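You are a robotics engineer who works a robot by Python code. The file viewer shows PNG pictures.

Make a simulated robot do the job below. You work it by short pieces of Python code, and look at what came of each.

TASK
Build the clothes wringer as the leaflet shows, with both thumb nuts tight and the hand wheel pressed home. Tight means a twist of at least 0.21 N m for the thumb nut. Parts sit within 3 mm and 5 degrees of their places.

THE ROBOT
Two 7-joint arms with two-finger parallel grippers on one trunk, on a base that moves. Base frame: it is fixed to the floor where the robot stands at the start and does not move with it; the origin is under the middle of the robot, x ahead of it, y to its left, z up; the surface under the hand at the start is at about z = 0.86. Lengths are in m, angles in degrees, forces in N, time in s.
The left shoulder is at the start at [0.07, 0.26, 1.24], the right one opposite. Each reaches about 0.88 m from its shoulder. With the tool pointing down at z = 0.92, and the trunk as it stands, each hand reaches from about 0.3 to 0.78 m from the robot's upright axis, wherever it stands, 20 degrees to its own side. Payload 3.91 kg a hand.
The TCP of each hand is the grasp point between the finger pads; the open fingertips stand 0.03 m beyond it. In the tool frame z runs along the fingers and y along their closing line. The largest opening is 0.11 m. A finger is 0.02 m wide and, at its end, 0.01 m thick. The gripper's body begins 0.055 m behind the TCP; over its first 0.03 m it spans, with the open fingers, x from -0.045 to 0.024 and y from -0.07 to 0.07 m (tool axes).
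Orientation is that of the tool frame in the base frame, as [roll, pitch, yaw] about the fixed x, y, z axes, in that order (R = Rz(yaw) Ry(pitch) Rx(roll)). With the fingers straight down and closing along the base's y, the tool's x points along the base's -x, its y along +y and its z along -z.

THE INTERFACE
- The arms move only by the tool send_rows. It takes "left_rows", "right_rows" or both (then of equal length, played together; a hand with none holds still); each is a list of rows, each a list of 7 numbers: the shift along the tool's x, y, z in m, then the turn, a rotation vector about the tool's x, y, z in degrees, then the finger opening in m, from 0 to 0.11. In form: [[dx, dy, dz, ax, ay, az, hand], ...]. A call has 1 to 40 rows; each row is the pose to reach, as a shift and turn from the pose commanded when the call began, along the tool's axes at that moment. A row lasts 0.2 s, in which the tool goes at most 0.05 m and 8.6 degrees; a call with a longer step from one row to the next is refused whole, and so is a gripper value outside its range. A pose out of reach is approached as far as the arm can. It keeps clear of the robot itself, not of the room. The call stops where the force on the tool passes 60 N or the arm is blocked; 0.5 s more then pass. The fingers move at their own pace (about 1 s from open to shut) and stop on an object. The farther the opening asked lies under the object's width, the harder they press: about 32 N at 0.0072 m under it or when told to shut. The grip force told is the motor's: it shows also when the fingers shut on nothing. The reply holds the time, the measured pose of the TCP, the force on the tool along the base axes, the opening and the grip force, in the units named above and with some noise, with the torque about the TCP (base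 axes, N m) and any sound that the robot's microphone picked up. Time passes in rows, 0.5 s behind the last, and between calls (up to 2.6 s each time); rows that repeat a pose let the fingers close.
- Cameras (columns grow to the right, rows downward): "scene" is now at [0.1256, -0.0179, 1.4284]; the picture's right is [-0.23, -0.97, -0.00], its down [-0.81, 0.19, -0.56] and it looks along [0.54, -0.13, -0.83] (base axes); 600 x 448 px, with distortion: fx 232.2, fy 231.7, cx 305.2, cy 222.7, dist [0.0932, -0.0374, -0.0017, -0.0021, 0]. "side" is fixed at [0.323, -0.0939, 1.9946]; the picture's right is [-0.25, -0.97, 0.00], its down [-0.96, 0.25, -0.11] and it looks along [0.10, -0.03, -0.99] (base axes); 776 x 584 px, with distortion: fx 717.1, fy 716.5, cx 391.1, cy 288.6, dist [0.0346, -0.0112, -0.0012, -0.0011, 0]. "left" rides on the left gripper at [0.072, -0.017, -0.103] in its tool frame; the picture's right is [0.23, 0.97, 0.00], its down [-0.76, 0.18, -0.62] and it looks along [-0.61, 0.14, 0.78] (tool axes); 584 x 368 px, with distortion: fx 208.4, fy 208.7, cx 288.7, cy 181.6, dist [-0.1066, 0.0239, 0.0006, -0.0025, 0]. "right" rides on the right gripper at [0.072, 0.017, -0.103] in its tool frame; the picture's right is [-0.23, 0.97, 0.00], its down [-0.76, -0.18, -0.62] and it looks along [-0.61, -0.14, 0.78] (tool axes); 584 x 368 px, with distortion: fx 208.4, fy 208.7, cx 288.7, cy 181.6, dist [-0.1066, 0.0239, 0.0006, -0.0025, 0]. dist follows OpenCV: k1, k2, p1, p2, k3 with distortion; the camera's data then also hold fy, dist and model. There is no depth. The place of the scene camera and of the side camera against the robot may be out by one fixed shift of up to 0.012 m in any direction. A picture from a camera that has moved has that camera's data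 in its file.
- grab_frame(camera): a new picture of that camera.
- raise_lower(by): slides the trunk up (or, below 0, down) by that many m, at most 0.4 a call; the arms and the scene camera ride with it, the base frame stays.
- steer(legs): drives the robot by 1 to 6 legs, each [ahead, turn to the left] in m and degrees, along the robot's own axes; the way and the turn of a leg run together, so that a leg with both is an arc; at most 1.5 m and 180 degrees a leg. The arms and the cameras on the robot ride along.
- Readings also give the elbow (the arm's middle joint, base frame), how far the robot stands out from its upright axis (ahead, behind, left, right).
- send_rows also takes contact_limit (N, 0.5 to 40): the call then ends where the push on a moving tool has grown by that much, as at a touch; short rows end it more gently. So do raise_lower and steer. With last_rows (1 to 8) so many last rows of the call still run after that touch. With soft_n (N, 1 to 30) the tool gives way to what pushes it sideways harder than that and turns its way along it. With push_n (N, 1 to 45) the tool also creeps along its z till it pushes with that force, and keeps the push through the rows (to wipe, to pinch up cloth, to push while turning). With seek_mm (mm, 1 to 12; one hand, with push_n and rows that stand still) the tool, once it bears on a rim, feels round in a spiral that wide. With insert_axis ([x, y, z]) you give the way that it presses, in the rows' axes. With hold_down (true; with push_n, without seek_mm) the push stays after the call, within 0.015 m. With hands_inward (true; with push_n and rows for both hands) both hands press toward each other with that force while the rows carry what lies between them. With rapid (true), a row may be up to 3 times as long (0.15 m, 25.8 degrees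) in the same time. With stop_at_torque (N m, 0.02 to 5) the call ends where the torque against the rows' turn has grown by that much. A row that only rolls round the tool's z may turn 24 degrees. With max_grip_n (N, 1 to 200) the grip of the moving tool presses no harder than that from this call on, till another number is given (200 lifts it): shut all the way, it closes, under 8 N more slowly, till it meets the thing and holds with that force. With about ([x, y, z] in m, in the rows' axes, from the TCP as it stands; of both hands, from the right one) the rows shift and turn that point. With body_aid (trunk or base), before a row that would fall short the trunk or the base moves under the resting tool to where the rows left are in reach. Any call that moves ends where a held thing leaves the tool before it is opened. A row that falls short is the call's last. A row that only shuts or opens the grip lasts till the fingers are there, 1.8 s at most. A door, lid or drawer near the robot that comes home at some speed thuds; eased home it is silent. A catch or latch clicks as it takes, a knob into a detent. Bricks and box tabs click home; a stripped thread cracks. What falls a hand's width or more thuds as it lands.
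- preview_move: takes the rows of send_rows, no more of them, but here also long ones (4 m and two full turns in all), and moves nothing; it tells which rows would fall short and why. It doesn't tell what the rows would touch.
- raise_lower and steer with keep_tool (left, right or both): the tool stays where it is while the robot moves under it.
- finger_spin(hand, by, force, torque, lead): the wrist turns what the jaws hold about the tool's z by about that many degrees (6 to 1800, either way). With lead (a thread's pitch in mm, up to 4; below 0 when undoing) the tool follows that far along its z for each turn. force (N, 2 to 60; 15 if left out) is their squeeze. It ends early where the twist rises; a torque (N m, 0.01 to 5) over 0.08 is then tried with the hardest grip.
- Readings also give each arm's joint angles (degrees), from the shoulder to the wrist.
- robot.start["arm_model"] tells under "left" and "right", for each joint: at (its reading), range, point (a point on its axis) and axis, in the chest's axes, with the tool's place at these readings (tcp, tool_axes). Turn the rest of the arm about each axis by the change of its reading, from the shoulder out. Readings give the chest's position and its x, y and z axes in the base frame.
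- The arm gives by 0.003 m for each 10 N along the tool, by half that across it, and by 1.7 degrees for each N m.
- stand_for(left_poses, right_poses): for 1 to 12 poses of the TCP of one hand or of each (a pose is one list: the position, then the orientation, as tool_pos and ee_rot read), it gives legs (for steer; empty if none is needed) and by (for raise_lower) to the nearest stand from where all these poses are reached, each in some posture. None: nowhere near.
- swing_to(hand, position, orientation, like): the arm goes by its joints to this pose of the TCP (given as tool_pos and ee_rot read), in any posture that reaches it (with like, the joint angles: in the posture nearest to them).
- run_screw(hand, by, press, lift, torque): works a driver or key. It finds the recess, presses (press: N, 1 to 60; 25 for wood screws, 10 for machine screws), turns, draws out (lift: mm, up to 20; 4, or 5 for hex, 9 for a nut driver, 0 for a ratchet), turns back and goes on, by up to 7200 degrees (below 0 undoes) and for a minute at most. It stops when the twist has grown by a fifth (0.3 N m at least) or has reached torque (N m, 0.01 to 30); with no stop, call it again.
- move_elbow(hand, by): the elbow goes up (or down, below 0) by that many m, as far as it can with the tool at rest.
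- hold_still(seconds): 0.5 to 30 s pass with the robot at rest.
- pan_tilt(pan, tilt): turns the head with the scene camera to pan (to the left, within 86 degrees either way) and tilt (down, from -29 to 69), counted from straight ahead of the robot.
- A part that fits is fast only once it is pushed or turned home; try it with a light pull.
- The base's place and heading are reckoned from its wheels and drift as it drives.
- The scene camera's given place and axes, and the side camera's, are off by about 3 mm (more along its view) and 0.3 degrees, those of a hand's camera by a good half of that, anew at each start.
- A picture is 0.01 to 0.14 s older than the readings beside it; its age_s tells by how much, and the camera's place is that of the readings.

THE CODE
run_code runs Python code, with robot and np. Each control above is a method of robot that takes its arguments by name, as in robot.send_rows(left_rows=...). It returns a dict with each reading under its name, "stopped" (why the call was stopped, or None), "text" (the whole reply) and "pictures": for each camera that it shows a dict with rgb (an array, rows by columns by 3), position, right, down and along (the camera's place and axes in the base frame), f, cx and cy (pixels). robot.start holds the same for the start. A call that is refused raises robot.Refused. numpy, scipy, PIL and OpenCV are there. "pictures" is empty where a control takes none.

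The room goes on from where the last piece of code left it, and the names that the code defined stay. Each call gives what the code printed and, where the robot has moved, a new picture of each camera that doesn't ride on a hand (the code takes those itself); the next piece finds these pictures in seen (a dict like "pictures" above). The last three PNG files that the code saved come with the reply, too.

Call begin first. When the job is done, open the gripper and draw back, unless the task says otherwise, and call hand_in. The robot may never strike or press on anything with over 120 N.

Request:
begin()

```text
The code runs in /workdir/runs/start0.
time_s: 0.0
left_tool_pos: [0.3141, 0.0256, 1.2313]
left_ee_rot: [-179.9, 0.0, 180.0]
left_force: [0.1, 0.2, -0.7]
left_ft_torque: [0.02, -0.04, 0.0]
left_opening: 0.11
left_gripper_force: 0.2
left_joint angles: [136.4, 7.6, -85.7, 122.1, -69.3, 43.3, -145.4]
left_elbow: [0.3281, 0.2803, 1.5184]
right_tool_pos: [0.4252, -0.3847, 1.1424]
right_ee_rot: [-180.0, 0.0, -179.9]
right_force: [-0.7, 0.0, 0.4]
right_ft_torque: [-0.03, 0.03, -0.02]
right_opening: 0.11
right_gripper_force: 0.1
right_joint angles: [-22.4, 144.5, 16.3, 122.4, -46.7, 31.3, 154.5]
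right_elbow: [0.2168, -0.4717, 1.5193]
trunk travel left (down, up): [-0.75, 0.19]
robot x, y, heading: [-0.0008, 0.0035, -0.1]
stands out: [0.476, 0.284, 0.349, 0.553]
chest position: [0.0001, 0.0006, 1.24]
chest axes: [[1.0, 0.0, -0.0001], [0.0, 1.0, 0.0001], [0.0001, -0.0001, 1.0]]
head pan, tilt: [-13.2, 56.3]
at 0 s; pictures: scene, side
```

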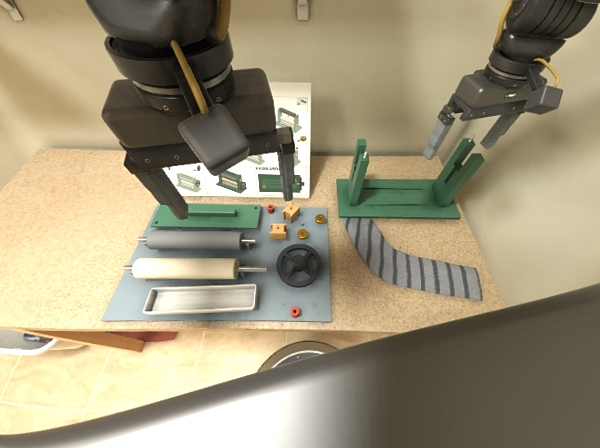

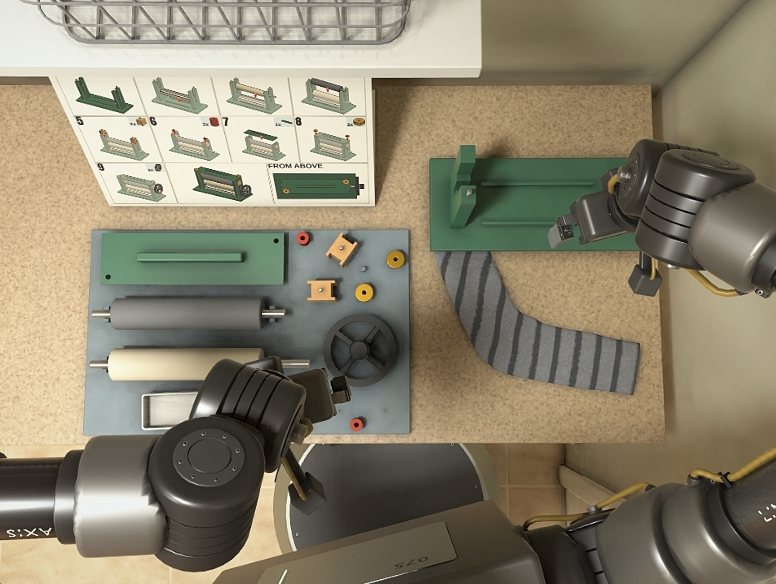

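```python
import cv2, json
from PIL import Image
print(robot.start.keys())
print(robot.start['arm_model'])
for k,v in robot.start['pictures'].items():
    print(k,{a:(b if a!='rgb' else b.shape) for a,b in v.items()})
def up(img,box,s,name):
    x0,y0,x1,y1=box
    im=cv2.resize(img[y0:y1,x0:x1],None,fx=s,fy=s,interpolation=cv2.INTER_CUBIC)
    Image.fromarray(im).save(name)
sd=robot.start['pictures']['side']['rgb']
up(sd,(40,60,390,215),4,'a.png')
up(sd,(70,215,430,445),3.5,'b.png')
r=robot.grab_frame(camera='left')
print(r.keys(), r['text'])
Image.fromarray(r['pictures']['left']['rgb']).save('c.png')
```

```text
dict_keys(['stopped', 'text', 'time_s', 'left_tool_pos', 'left_ee_rot', 'left_force', 'left_ft_torque', 'left_opening', 'left_gripper_force', 'left_joint angles', 'left_elbow', 'right_tool_pos', 'right_ee_rot', 'right_force', 'right_ft_torque', 'right_opening', 'right_gripper_force', 'right_joint angles', 'right_elbow', 'trunk travel left (down, up)', 'robot x, y, heading', 'stands out', 'chest position', 'chest axes', 'head pan, tilt', 'pictures', 'arm_model'])
{'left': {'at': [136.38, 7.64, -85.74, 122.06, -69.32, 43.3, -145.43], 'range': [[-66.0, 170.0], [-23.0, 147.0], [-147.0, 147.0], [2.0, 144.0], [-84.0, 84.0], [-115.0, 115.0], [-172.0, 172.0]], 'point': [[0.0698, 0.188, 0.0001], [0.0698, 0.2603, 0.0], [0.1474, 0.2754, 0.0815], [0.3297, 0.28, 0.2762], [0.2715, 0.0565, 0.2381], [0.3153, 0.0263, 0.1817], [0.3153, 0.0262, 0.1267]], 'axis': [[0.0, -1.0, 0.0001], [-0.7241, 0.0001, 0.6897], [-0.6836, -0.1331, -0.7176], [0.7289, -0.0738, -0.6806], [-0.5993, 0.4118, -0.6865], [0.567, 0.8237, -0.0009], [-0.0002, 0.0012, 1.0]], 'slides': [False, False, False, False, False, False, False], 'tcp': [0.3153, 0.026, -0.0083], 'tool_axes': [[-1.0, -0.0005, -0.0002], [-0.0005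, 1.0, -0.0012], [0.0002, -0.0012, -1.0]]}, 'right': {'at': [-22.41, 144.49, 16.27, 122.44, -46.73, 31.31, 154.52], 'range': [[-66.0, 170.0], [-23.0, 147.0], [-147.0, 147.0], [2.0, 144.0], [-84.0, 84.0], [-115.0, 115.0], [-172.0, 172.0]], 'point': [[0.0698, -0.1876, 0.0001], [0.0698, -0.26, 0.0001], [0.1051, -0.3259, 0.0856], [0.2167, -0.4726, 0.2783], [0.388, -0.3671, 0.1585], [0.4243, -0.3844, 0.0923], [0.4243, -0.3844, 0.0373]], 'axis': [[0.0, -1.0, 0.0001], [-0.9245, 0.0001, 0.3811], [0.3103, -0.5807, 0.7527], [-0.0466, 0.7815, 0.6221], [0.7711, -0.3677, 0.5197], [0.4304, 0.9026, 0.0001], [0.0001, 0.0, -1.0]], 'slides': [False, False, False, False, False, False, False], 'tcp': [0.4243, -0.3844, -0.0977], 'tool_axes': [[-1.0, 0.0002, -0.0001], [0.0002, 1.0, 0.0], [0.0001, 0.0, -1.0]]}}
scene {'position': array([ 0.1256, -0.0179,  1.4284]), 'right': array([-2.282e-01, -9.736e-01, -1.000e-04]), 'down': array([-0.8099,  0.1899, -0.555 ]), 'along': array([ 0.5404, -0.1266, -0.8318]), 'f': 232.2, 'cx': 305.2, 'cy': 222.7, 'fy': 231.7, 'dist': array([ 0.0932, -0.0374, -0.0017, -0.0021,  0.    ]), 'model': 'radial', 'age_s': 0.048, 'rgb': (448, 600, 3)}
right {'position': array([ 0.3524, -0.3685,  1.2444]), 'right': array([2.268e-01, 9.739e-01, 3.000e-04]), 'down': array([ 0.7619, -0.1775,  0.6229]), 'along': array([ 0.6066, -0.1411, -0.7823]), 'f': 208.4, 'cx': 288.7, 'cy': 181.6, 'fy': 208.7, 'dist': array([-0.1066,  0.0239,  0.0006, -0.0025,  0.    ]), 'model': 'radial', 'age_s': 0.033, 'rgb': (368, 584, 3)}
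left {'position': array([0.2429, 0.0109, 1.3353]), 'right': array([-0.2281,  0.9736, -0.0026]), 'down': array([0.762 , 0.1802, 0.622 ]), 'along': array([ 0.6061,  0.1398, -0.7831]), 'f': 208.4, 'cx': 288.7, 'cy': 181.6, 'fy': 208.7, 'dist': array([-0.1066,  0.0239,  0.0006, -0.0025,  0.    ]), 'model': 'radial', 'age_s': 0.022, 'rgb': (368, 584, 3)}
side {'position': array([ 0.323 , -0.0939,  1.9946]), 'right': array([-0.2479, -0.9688,  0.    ]), 'down': array([-0.9631,  0.2464, -0.1078]), 'along': array([ 0.1044, -0.0267, -0.9942]), 'f': 717.1, 'cx': 391.1, 'cy': 288.6, 'fy': 716.5, 'dist': array([ 0.0346, -0.0112, -0.0012, -0.0011,  0.    ]), 'model': 'radial', 'age_s': 0.025, 'rgb': (584, 776, 3)}
dict_keys(['stopped', 'text', 'taken', 'pictures']) taken
at 0 s; pictures: a.png, b.png, c.png
```

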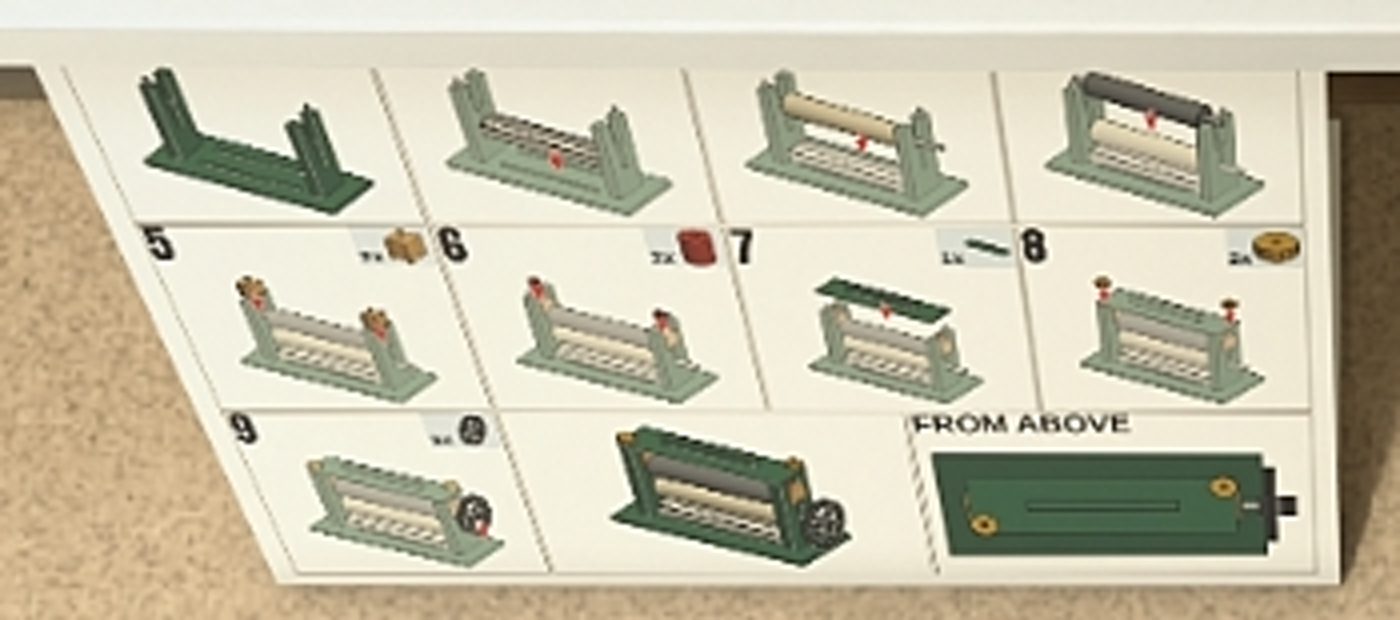

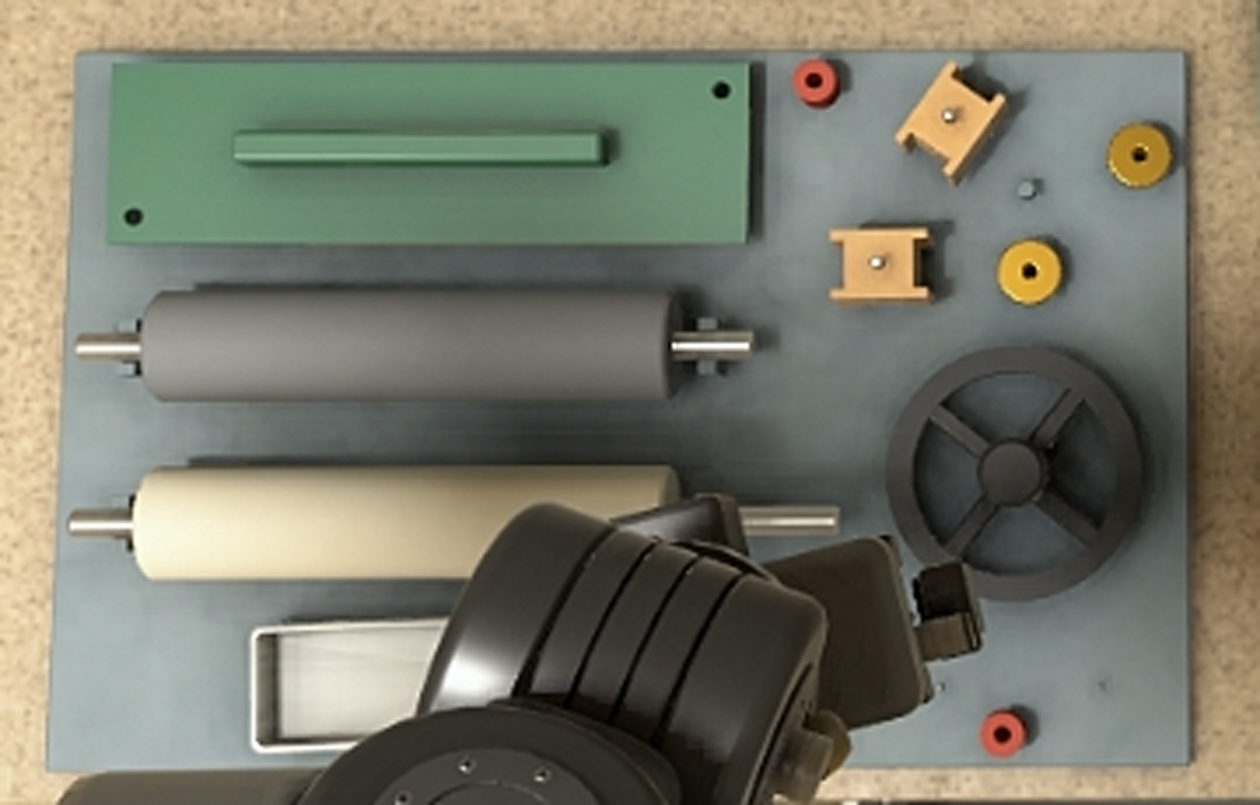

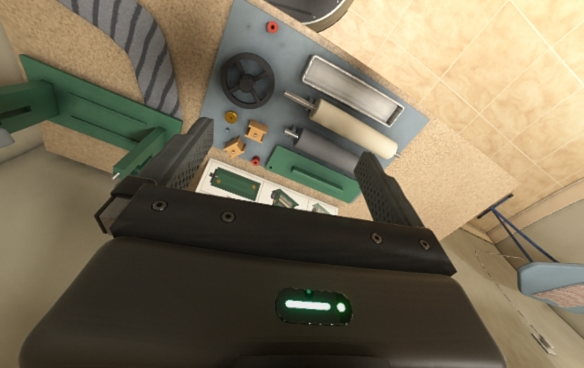

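```python
from scipy.spatial.transform import Rotation as Rot
def Kd(p):
    K=np.array([[p['f'],0,p['cx']],[0,p.get('fy',p['f']),p['cy']],[0,0,1.]])
    return K,np.array(p.get('dist',np.zeros(5)),float)
def Rc(p):
    R=np.stack([p['right'],p['down'],p['along']],1).astype(float)
    U,_,Vt=np.linalg.svd(R); return U@Vt
def proj(p,P):
    P=np.atleast_2d(np.array(P,float)); K,d=Kd(p)
    Q=(P-p['position'])@Rc(p)
    x=Q[:,0]/Q[:,2]; y=Q[:,1]/Q[:,2]; r2=x*x+y*y
    k=1+d[0]*r2+d[1]*r2**2+d[4]*r2**3
    xd=x*k+2*d[2]*x*y+d[3]*(r2+2*x*x); yd=y*k+d[2]*(r2+2*y*y)+2*d[3]*x*y
    return np.stack([K[0,0]*xd+K[0,2],K[1,1]*yd+K[1,2]],1)
def ray(p,uv):
    K,d=Kd(p); uv=np.array(uv,float).reshape(-1,1,2)
    n=cv2.undistortPointsIter(uv,K,d,None,None,(cv2.TERM_CRITERIA_COUNT|cv2.TERM_CRITERIA_EPS,100,1e-9)).reshape(-1,2)
    v=np.c_[n,np.ones(len(n))]@Rc(p).T
    return v/np.linalg.norm(v,axis=1,keepdims=True)
def onz(p,uv,z):
    v=ray(p,uv); t=(z-p['position'][2])/v[:,2]
    return p['position']+v*t[:,None]
def tri(obs):
    A=np.zeros((3,3));b=np.zeros(3)
    for p,uv in obs:
        v=ray(p,uv)[0]; M=np.eye(3)-np.outer(v,v); A+=M; b+=M@p['position']
    X=np.linalg.solve(A,b)
    return X,[np.round(proj(p,X)[0]-uv,1) for p,uv in obs]
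def grab(c):
    return robot.grab_frame(camera=c)['pictures'][c]
def show(p,name,s=2,box=None,grid=0,marks=None,rot=False):
    img=p['rgb'] if isinstance(p,dict) else p
    if box is None: box=(0,0,img.shape[1],img.shape[0])
    x0,y0,x1,y1=[int(b) for b in box]
    x0=max(x0,0);y0=max(y0,0);x1=min(x1,img.shape[1]);y1=min(y1,img.shape[0])
    im=cv2.resize(np.ascontiguousarray(img[y0:y1,x0:x1]),None,fx=s,fy=s,interpolation=cv2.INTER_CUBIC)
    if grid:
        for x in range((x0//grid+1)*grid,x1,grid):
            X=int((x-x0+.5)*s); cv2.line(im,(X,0),(X,8),(255,255,0),1); cv2.putText(im,str(x),(X-12,20),0,0.4,(255,255,0),1)
            for y in range((y0//grid+1)*grid,y1,grid):
                cv2.circle(im,(X,int((y-y0+.5)*s)),1,(0,255,255),-1)
        for y in range((y0//grid+1)*grid,y1,grid):
            Y=int((y-y0+.5)*s); cv2.line(im,(0,Y),(8,Y),(255,255,0),1); cv2.putText(im,str(y),(10,Y+4),0,0.4,(255,255,0),1)
    if marks is not None:
        for m in marks:
            cv2.drawMarker(im,(int(round((m[0]-x0+.5)*s-.5)),int(round((m[1]-y0+.5)*s-.5))),(255,0,255),cv2.MARKER_CROSS,9,1)
    if rot: im=im[::-1,::-1]
    Image.fromarray(np.ascontiguousarray(im)).save(name)
np.set_printoptions(precision=4,suppress=True,linewidth=150)
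S0=robot.start['pictures']['side']; C0=robot.start['pictures']['scene']
show(C0,'a.png',3.5,(90,70,500,340),grid=20)
show(robot.start['pictures']['right'],'b.png',2.5,rot=True)
show(S0,'c.png',4,(410,120,700,290),grid=20)
print(onz(S0,[(84,434),(410,433),(409,230),(92,230),(430,158),(430,250),(0,444),(665,443),(651,85)],0.86))
```

```text
[[ 0.3403  0.3914  0.86  ]
 [ 0.2157 -0.0968  0.86  ]
 [ 0.5268 -0.1757  0.86  ]
 [ 0.6512  0.3142  0.86  ]
 [ 0.6329 -0.2383  0.86  ]
 [ 0.487  -0.2001  0.86  ]
 [ 0.3576  0.5178  0.86  ]
 [ 0.1037 -0.4756  0.86  ]
 [ 0.6606 -0.6181  0.86  ]]
at 0 s; pictures: a.png, b.png, c.png
```

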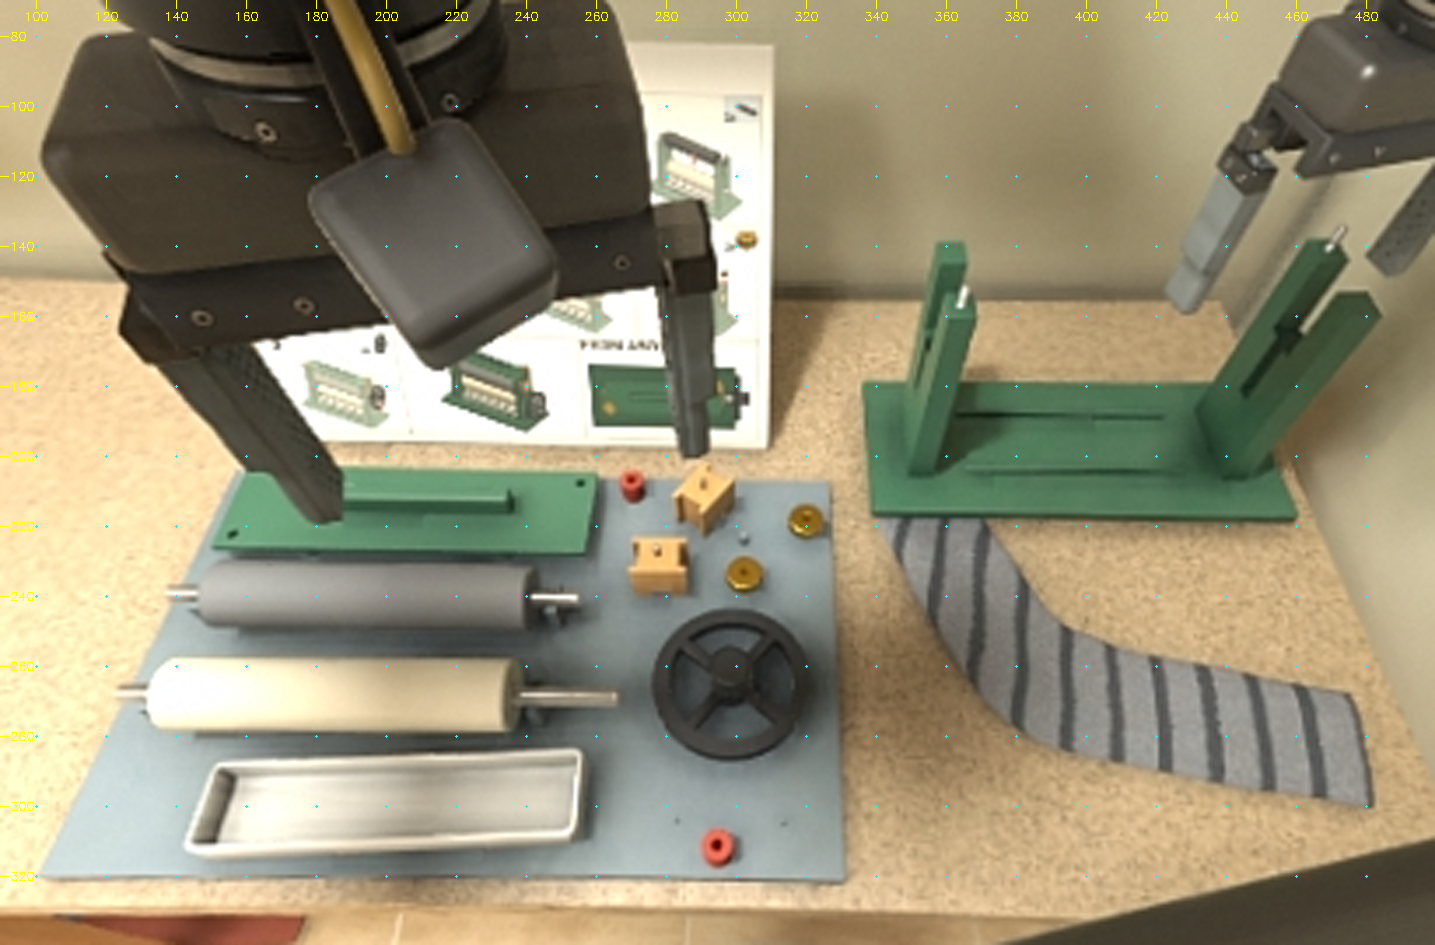

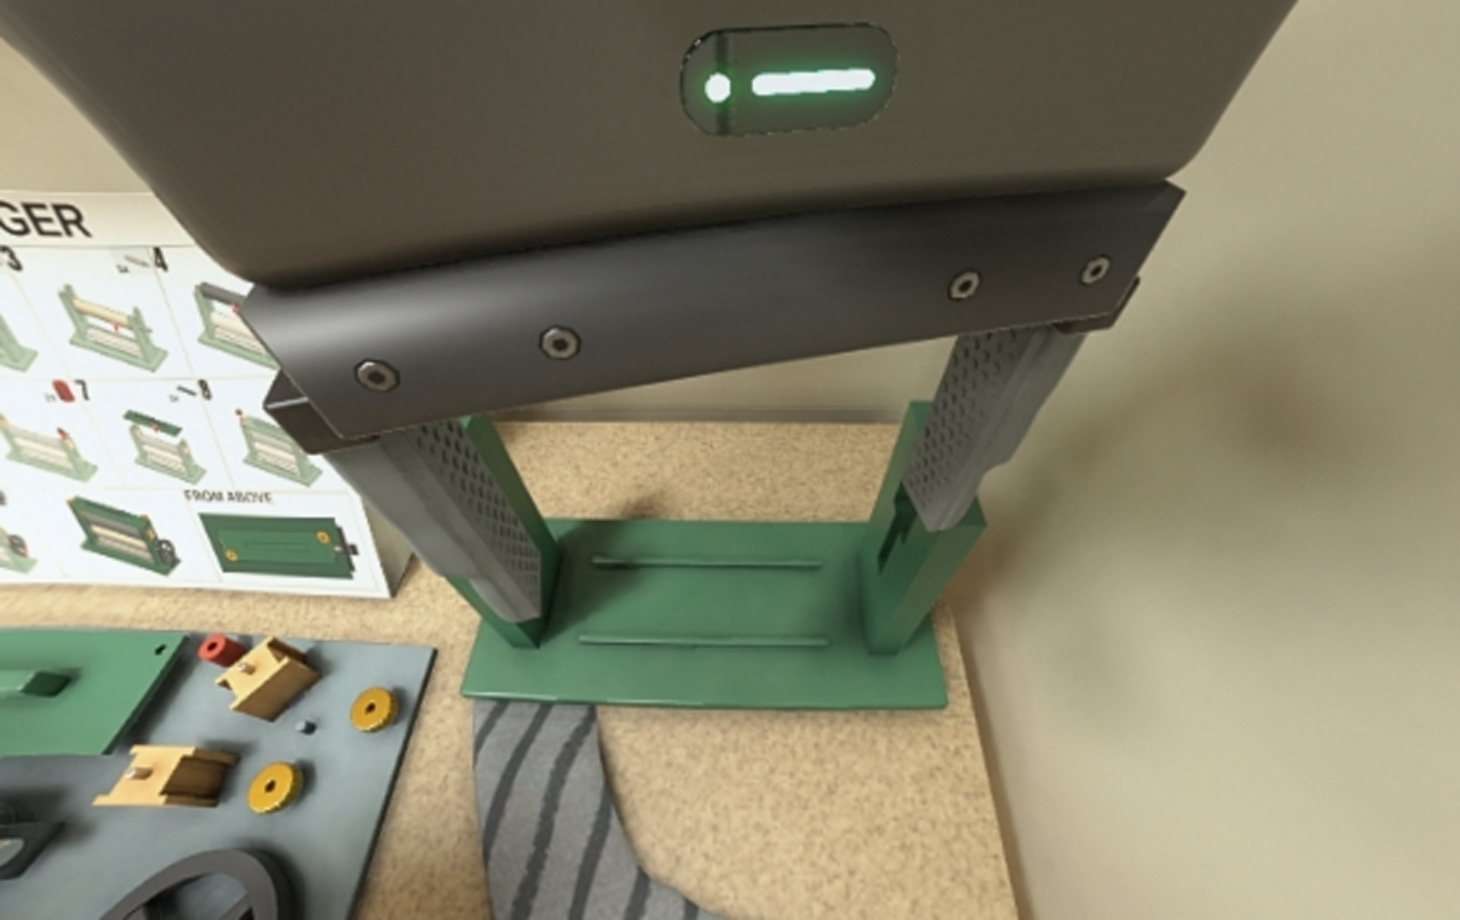

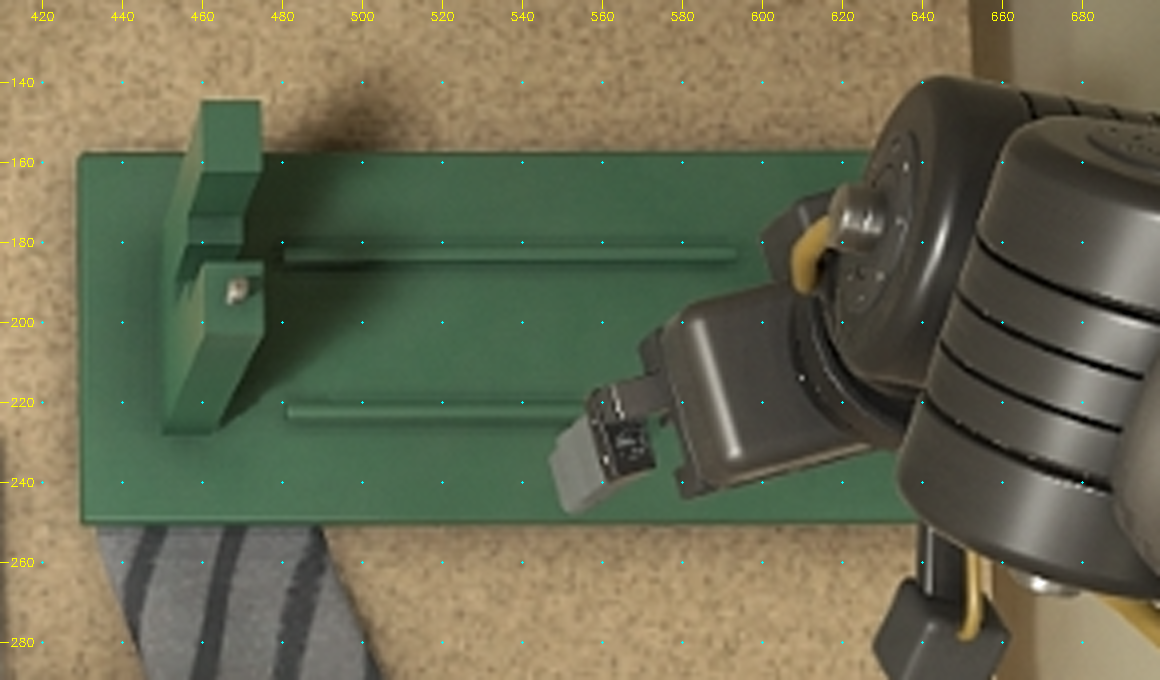

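```python
TH=np.radians(-14.35)
RT=Rot.from_euler('z',TH).as_matrix()   # base = RT @ table
def toT(p):
    q=dict(p)
    for k in ('position','right','down','along'): q[k]=RT.T@np.array(p[k],float)
    return q
def grab(c):
    return toT(robot.grab_frame(camera=c)['pictures'][c])
S0=toT(robot.start['pictures']['side']); C0=toT(robot.start['pictures']['scene']); R0=toT(robot.start['pictures']['right']); L0=toT(robot.start['pictures']['left'])
r=robot.pan_tilt(pan=-60,tilt=25); print(r['text']); H1=toT(r['pictures']['scene']) if 'scene' in r['pictures'] else grab('scene')
r=robot.pan_tilt(pan=-14,tilt=10); H2=grab('scene')
r=robot.pan_tilt(pan=45,tilt=25); H3=grab('scene')
show(H1,'a.png',2,grid=50);show(H2,'b.png',2,grid=50);show(H3,'c.png',2,grid=50)
r=robot.pan_tilt(pan=-14,tilt=50)
```

```text
time_s: 1.5
left_tool_pos: [0.3142, 0.0255, 1.2312]
left_ee_rot: [-179.9, 0.0, 180.0]
left_force: [-0.1, 0.1, -0.5]
left_ft_torque: [-0.01, 0.02, -0.03]
left_opening: 0.11
left_gripper_force: 0.0
left_joint angles: [136.4, 7.6, -85.7, 122.1, -69.3, 43.3, -145.4]
left_elbow: [0.3281, 0.2803, 1.5184]
right_tool_pos: [0.4252, -0.3848, 1.1424]
right_ee_rot: [-180.0, 0.0, -179.9]
right_force: [-0.3, 0.1, 0.4]
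right_ft_torque: [0.0, -0.02, 0.02]
right_opening: 0.11
right_gripper_force: 0.1
right_joint angles: [-22.4, 144.5, 16.3, 122.4, -46.7, 31.3, 154.5]
right_elbow: [0.2168, -0.4717, 1.5193]
trunk travel left (down, up): [-0.75, 0.19]
robot x, y, heading: [-0.0008, 0.0035, -0.1]
stands out: [0.477, 0.284, 0.348, 0.553]
chest position: [0.0001, 0.0006, 1.24]
chest axes: [[1.0, 0.0, -0.0002], [0.0, 1.0, 0.0002], [0.0002, -0.0002, 1.0]]
head pan, tilt: [-59.9, 25.1]
at 6 s; pictures: scene, side, a.png, b.png, c.png
```

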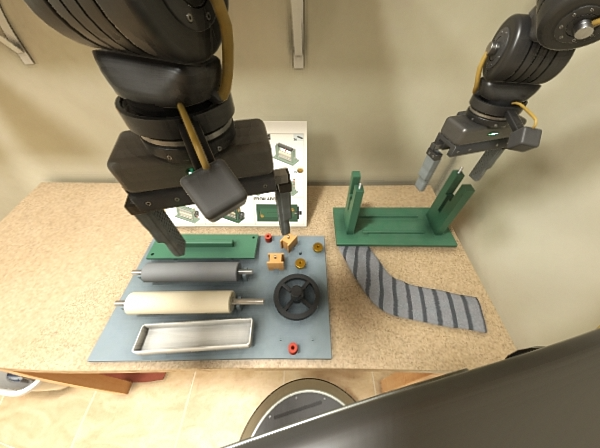

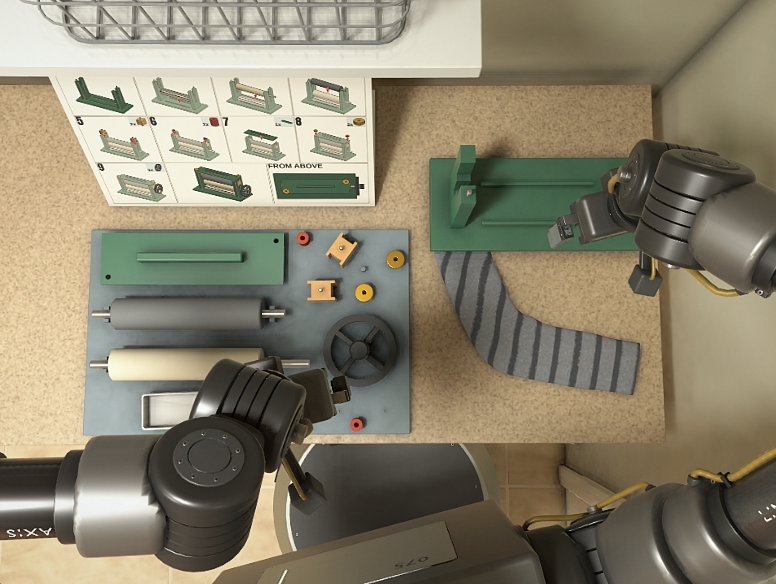

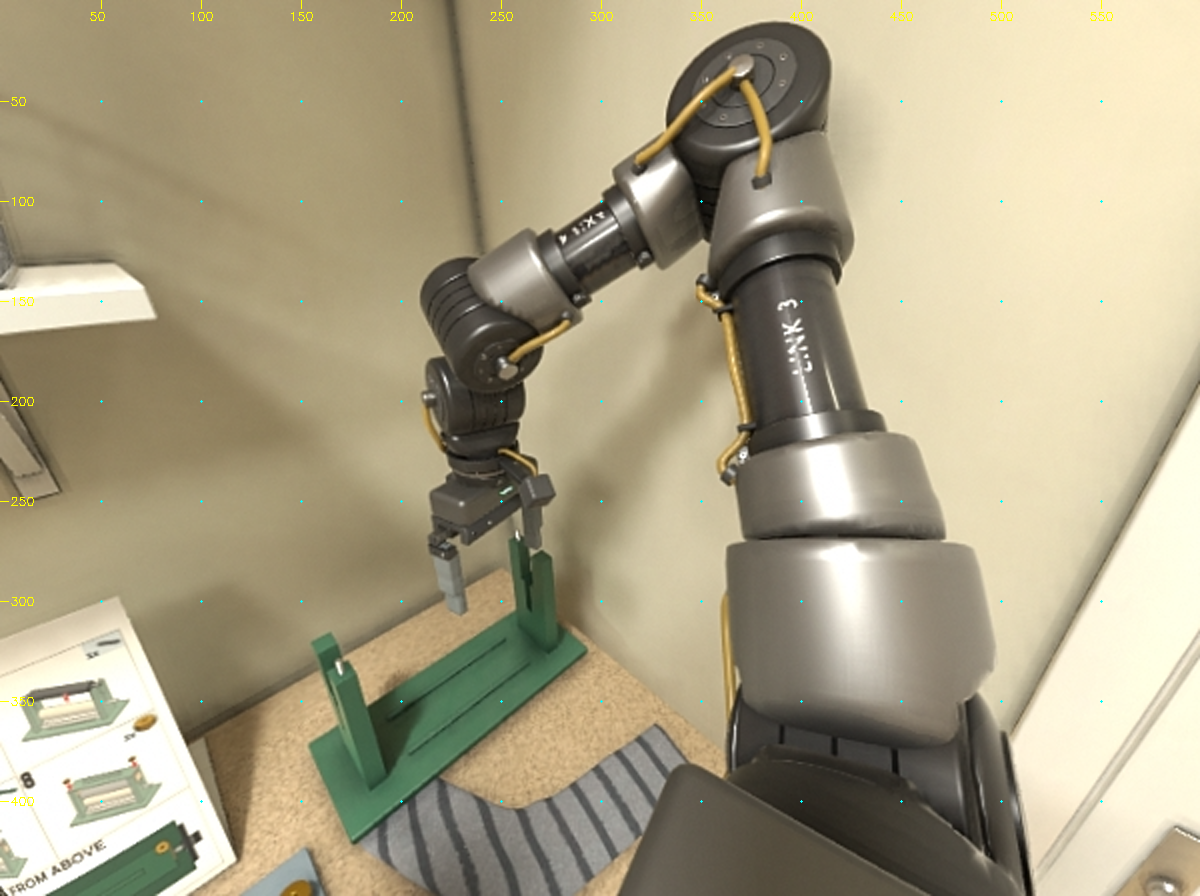

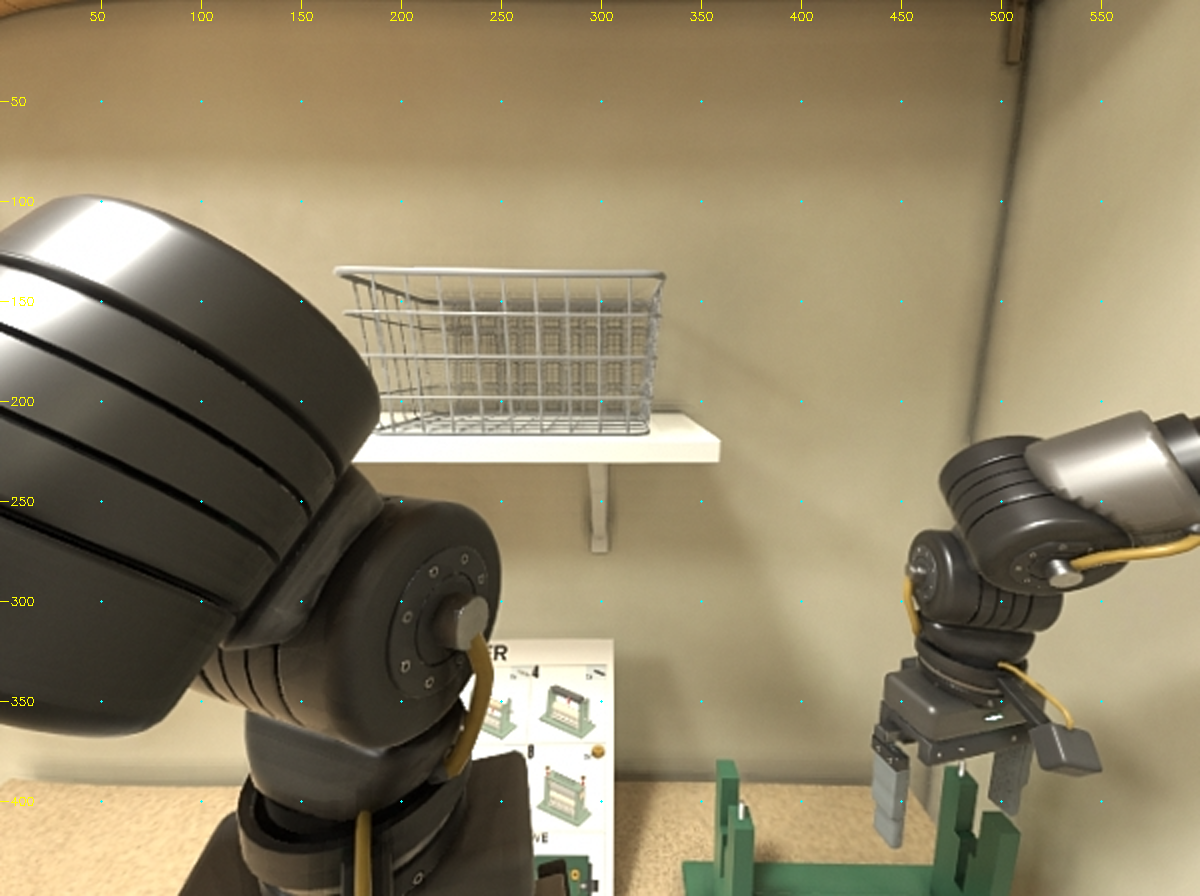

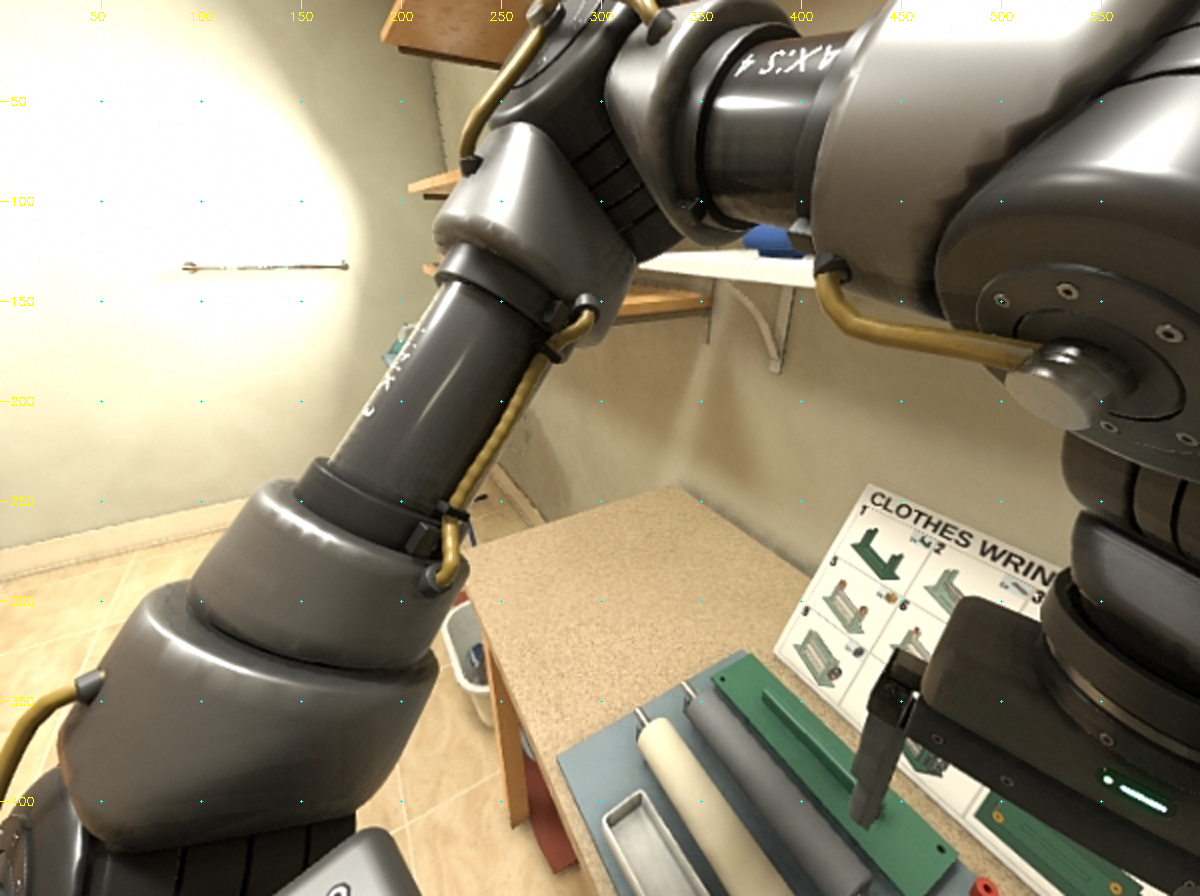

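```python
print('shelf front right top',tri([(S0,(482,65)),(H2,(360,219)),(H1,(71,144))]))
print('shelf front right bottom',tri([(S0,(482,77)),(H2,(359.5,230)),(H1,(78,158))]))
print('shelf back right top',tri([(H2,(340,206)),(H1,(57,131))]))
print('table corner',tri([(S0,(651,85)),(H1,(252,284)),(C0,(438,155.5))]))
print('leaflet top right',tri([(H2,(306,319.5)),(H1,(59.5,298.5)),(C0,(310.5,82.5))]))
print('leaflet bot right',tri([(S0,(374.5,205.5)),(H1,(118,430)),(C0,(309,197.5))]))
print('stud L top',tri([(S0,(469,191.3)),(H1,(168.5,331)),(C0,(365.5,152)),(H2,(370,401))]))
print('stud R top',tri([(H1,(258,266)),(C0,(473.5,135.5))]))
print('frame base corners',onz(S0,[(429.5,158),(430,250)],0.87),onz(C0,[(339,216.5),(459.5,217)],0.87))
# room corner: vertical line in H1 and S0 and H2
def azline(p,uv):
    v=ray(p,uv)[0]; return p['position'][:2],v[:2]/np.linalg.norm(v[:2])
def isect(ls):
    A=np.zeros((2,2));b=np.zeros(2)
    for o,v in ls:
        M=np.eye(2)-np.outer(v,v);A+=M;b+=M@o
    return np.linalg.solve(A,b)
print('corner',isect([azline(S0,(740,20)),azline(H1,(235,80))]),isect([azline(S0,(700,53)),azline(H2,(494,150))]))
print('base wall',onz(S0,[(567,470),(600,500),(565,500)],0.0),onz(S0,[(567,470),(600,490)],0.1))
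for k in ('right_elbow','left_elbow','right_tool_pos','left_tool_pos'): print(k,RT.T@np.array(robot.start[k]))
print(S0['position'],C0['position'])
show(S0,'a.png',4,(480,400,776,584),grid=20)
```

```text
shelf front right top (array([ 0.5784, -0.0859,  1.4363]), [array([ 1.9, -0.1]), array([-0.2,  1.2]), array([-2. , -1.5])])
shelf front right bottom (array([ 0.5766, -0.0869,  1.4171]), [array([ 0.2, -0.4]), array([0.7, 0.5]), array([-1.6, -0.5])])
shelf back right top (array([ 0.8663, -0.0905,  1.433 ]), [array([ 0., -0.]), array([-0.,  0.])])
table corner (array([ 0.7906, -0.4371,  0.8642]), [array([2.3, 0.5]), array([-1.4,  0. ]), array([0.2, 0.7])])
leaflet top right (array([0.764 , 0.0129, 1.1181]), [array([0.2, 0.2]), array([-0.5, -0.6]), array([-0.1,  0.4])])
leaflet bot right (array([0.5915, 0.0126, 0.8717]), [array([ 1.8, -0.1]), array([-1.1,  0.7]), array([-0.4,  0.1])])
stud L top (array([ 0.5657, -0.1156,  1.0692]), [array([ 1.6, -0.2]), array([-1.2,  0.4]), array([-0.2, -0.6]), array([0.4, 1.4])])
stud R top (array([ 0.616 , -0.3694,  1.0722]), [array([0., 0.]), array([-0., -0.])])
frame base corners [[ 0.6693 -0.0727  0.87  ]
 [ 0.5198 -0.0726  0.87  ]] [[ 0.5225 -0.0775  0.87  ]
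 [ 0.5265 -0.4187  0.87  ]]
corner [ 0.7928 -0.473 ] [ 0.7924 -0.4627]
base wall [[ 0.0563 -0.4888  0.    ]
 [-0.0226 -0.5753  0.    ]
 [-0.0229 -0.481  -0.    ]] [[ 0.0703 -0.4648  0.1   ]
 [ 0.0204 -0.5479  0.1   ]]
right_elbow [ 0.3269 -0.4033  1.5193]
left_elbow [0.2484 0.3529 1.5184]
right_tool_pos [ 0.5073 -0.2673  1.1424]
left_tool_pos [0.298  0.1026 1.2313]
[ 0.3362 -0.0109  1.9946] [0.1261 0.0138 1.4284]
at 6 s; pictures: a.png
```

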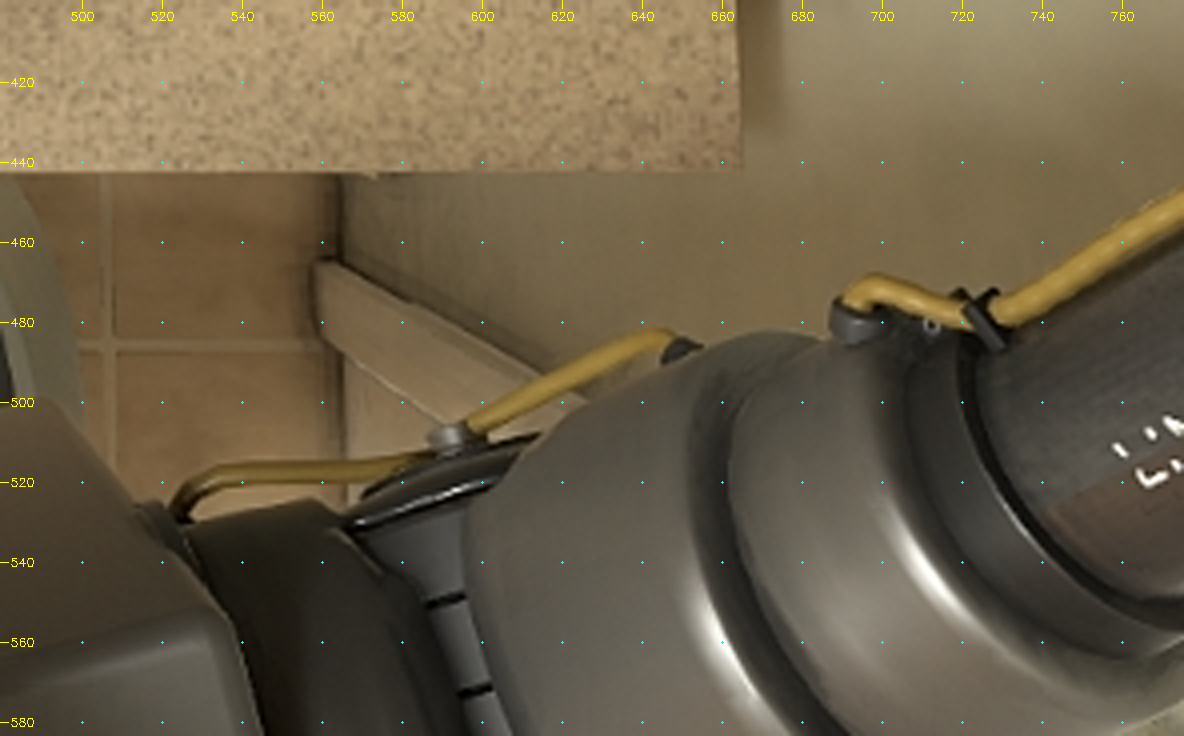

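```python
ST={'r':robot.start}
def upd(r):
    if 'left_tool_pos' in r: ST['r']=r
    return r
def pose(h):
    r=ST['r']; return RT.T@np.array(r[h+'_tool_pos']), RT.T@Rot.from_euler('xyz',r[h+'_ee_rot'],degrees=True).as_matrix()
def Rz(a): return Rot.from_euler('z',a,degrees=True).as_matrix()
def Ry(a): return Rot.from_euler('y',a,degrees=True).as_matrix()
def Rx(a): return Rot.from_euler('x',a,degrees=True).as_matrix()
D0=np.diag([-1.,1,-1])
def down(psi=0): return Rz(psi)@D0
OP={'left':0.11,'right':0.11}
def mkrows(h,wps,op=None,step=0.035,rstep=7.0,base=None):
    p0,R0_=pose(h) if base is None else base
    rows=[]; pa,Ra=p0,R0_
    o=OP[h] if op is None else op
    for (pb,Rb) in wps:
        pb=pa if pb is None else np.array(pb,float); Rb=Ra if Rb is None else Rb
        rv=Rot.from_matrix(Ra.T@Rb).as_rotvec()
        n=max(1,int(np.ceil(max(np.linalg.norm(pb-pa)/step,np.degrees(np.linalg.norm(rv))/rstep))))
        for i in range(1,n+1):
            t=i/n; p=pa+(pb-pa)*t; R=Ra@Rot.from_rotvec(rv*t).as_matrix()
            rows.append(list(R0_.T@(p-p0))+list(Rot.from_matrix(R0_.T@R).as_rotvec(degrees=True))+[o])
        pa,Ra=pb,Rb
    return [[float(x) for x in r] for r in rows]
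def rep(h,r=None):
    r=ST['r'] if r is None else r
    p,R=pose(h)
    extra=[l for l in r['text'].split('\n') if not l.startswith(('time_s','left_','right_','trunk travel','robot x','stands out','chest ','head pan'))]
    print(f"[{h}] t={r['time_s']} p={p} z={np.round(R[:,2],3)} x={np.round(R[:,0],3)} F={np.round(RT.T@np.array(r[h+'_force']),1)} T={np.round(RT.T@np.array(r[h+'_ft_torque']),2)} op={r[h+'_opening']} gf={r[h+'_gripper_force']} el={np.round(RT.T@np.array(r[h+'_elbow']),3)} q={r[h+'_joint angles']}", ('STOP:'+str(r['stopped'])) if r['stopped'] else '', ' | '.join(extra))
def send(h,rows,quiet=False,**kw):
    r=upd(robot.send_rows(**{h+'_rows':rows},**kw)); OP[h]=rows[-1][6]
    if not quiet or r['stopped']: rep(h)
    return r
def go(h,p=None,R=None,op=None,step=0.035,rstep=7.0,wps=None,hold=1,quiet=False,**kw):
    rows=mkrows(h,wps if wps is not None else [(p,R)],op,step,rstep)
    assert len(rows)<=40,len(rows)
    rows+= [rows[-1]]*min(hold,40-len(rows))
    return send(h,rows,quiet,**kw)
def prev(h,p=None,R=None,wps=None):
    rows=mkrows(h,wps if wps is not None else [(p,R)])
    r=robot.preview_move(**{h+'_rows':rows}); print(r['text']); return r
CAMOFF={'left':np.array([0.072,-0.017,-0.103]),'right':np.array([0.072,0.017,-0.103])}
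# leaflet plane
LB=np.array([0.5915,0.0126,0.8717]); LTp=np.array([0.764,0.0129,1.1181]); Lup=(LTp-LB)/np.linalg.norm(LTp-LB); Ln=np.array([-Lup[2],0,Lup[0]])
print(Lup,Ln,np.linalg.norm(LTp-LB))
upd(robot.hold_still(seconds=0.5))
Rl=Ry(-35)@down(13)
print(Rl)
def leafpose(Y,s,d):
    c=LB+Lup*s+Ln*d; c[1]=Y
    return c-Rl@CAMOFF['left']
print(leafpose(0.22,0.14,0.27))
prev('left',leafpose(0.22,0.14,0.27),Rl)
```

```text
[0.5735 0.001  0.8192] [-0.8192  0.      0.5735] 0.300781149675308
[[-0.7982 -0.1843  0.5736]
 [-0.225   0.9744  0.    ]
 [-0.5589 -0.129  -0.8192]]
[0.564  0.2528 1.0949]
left hand would fall short: row 10 (row 10: joint 3, 7 at its end (1 is at the shoulder); short by 0.007 m and 1.0 degrees; another posture of the arm reaches the last pose; with body_aid the robot looks for a place from which the rows are in reach)
at 7 s; pictures: scene, side
```

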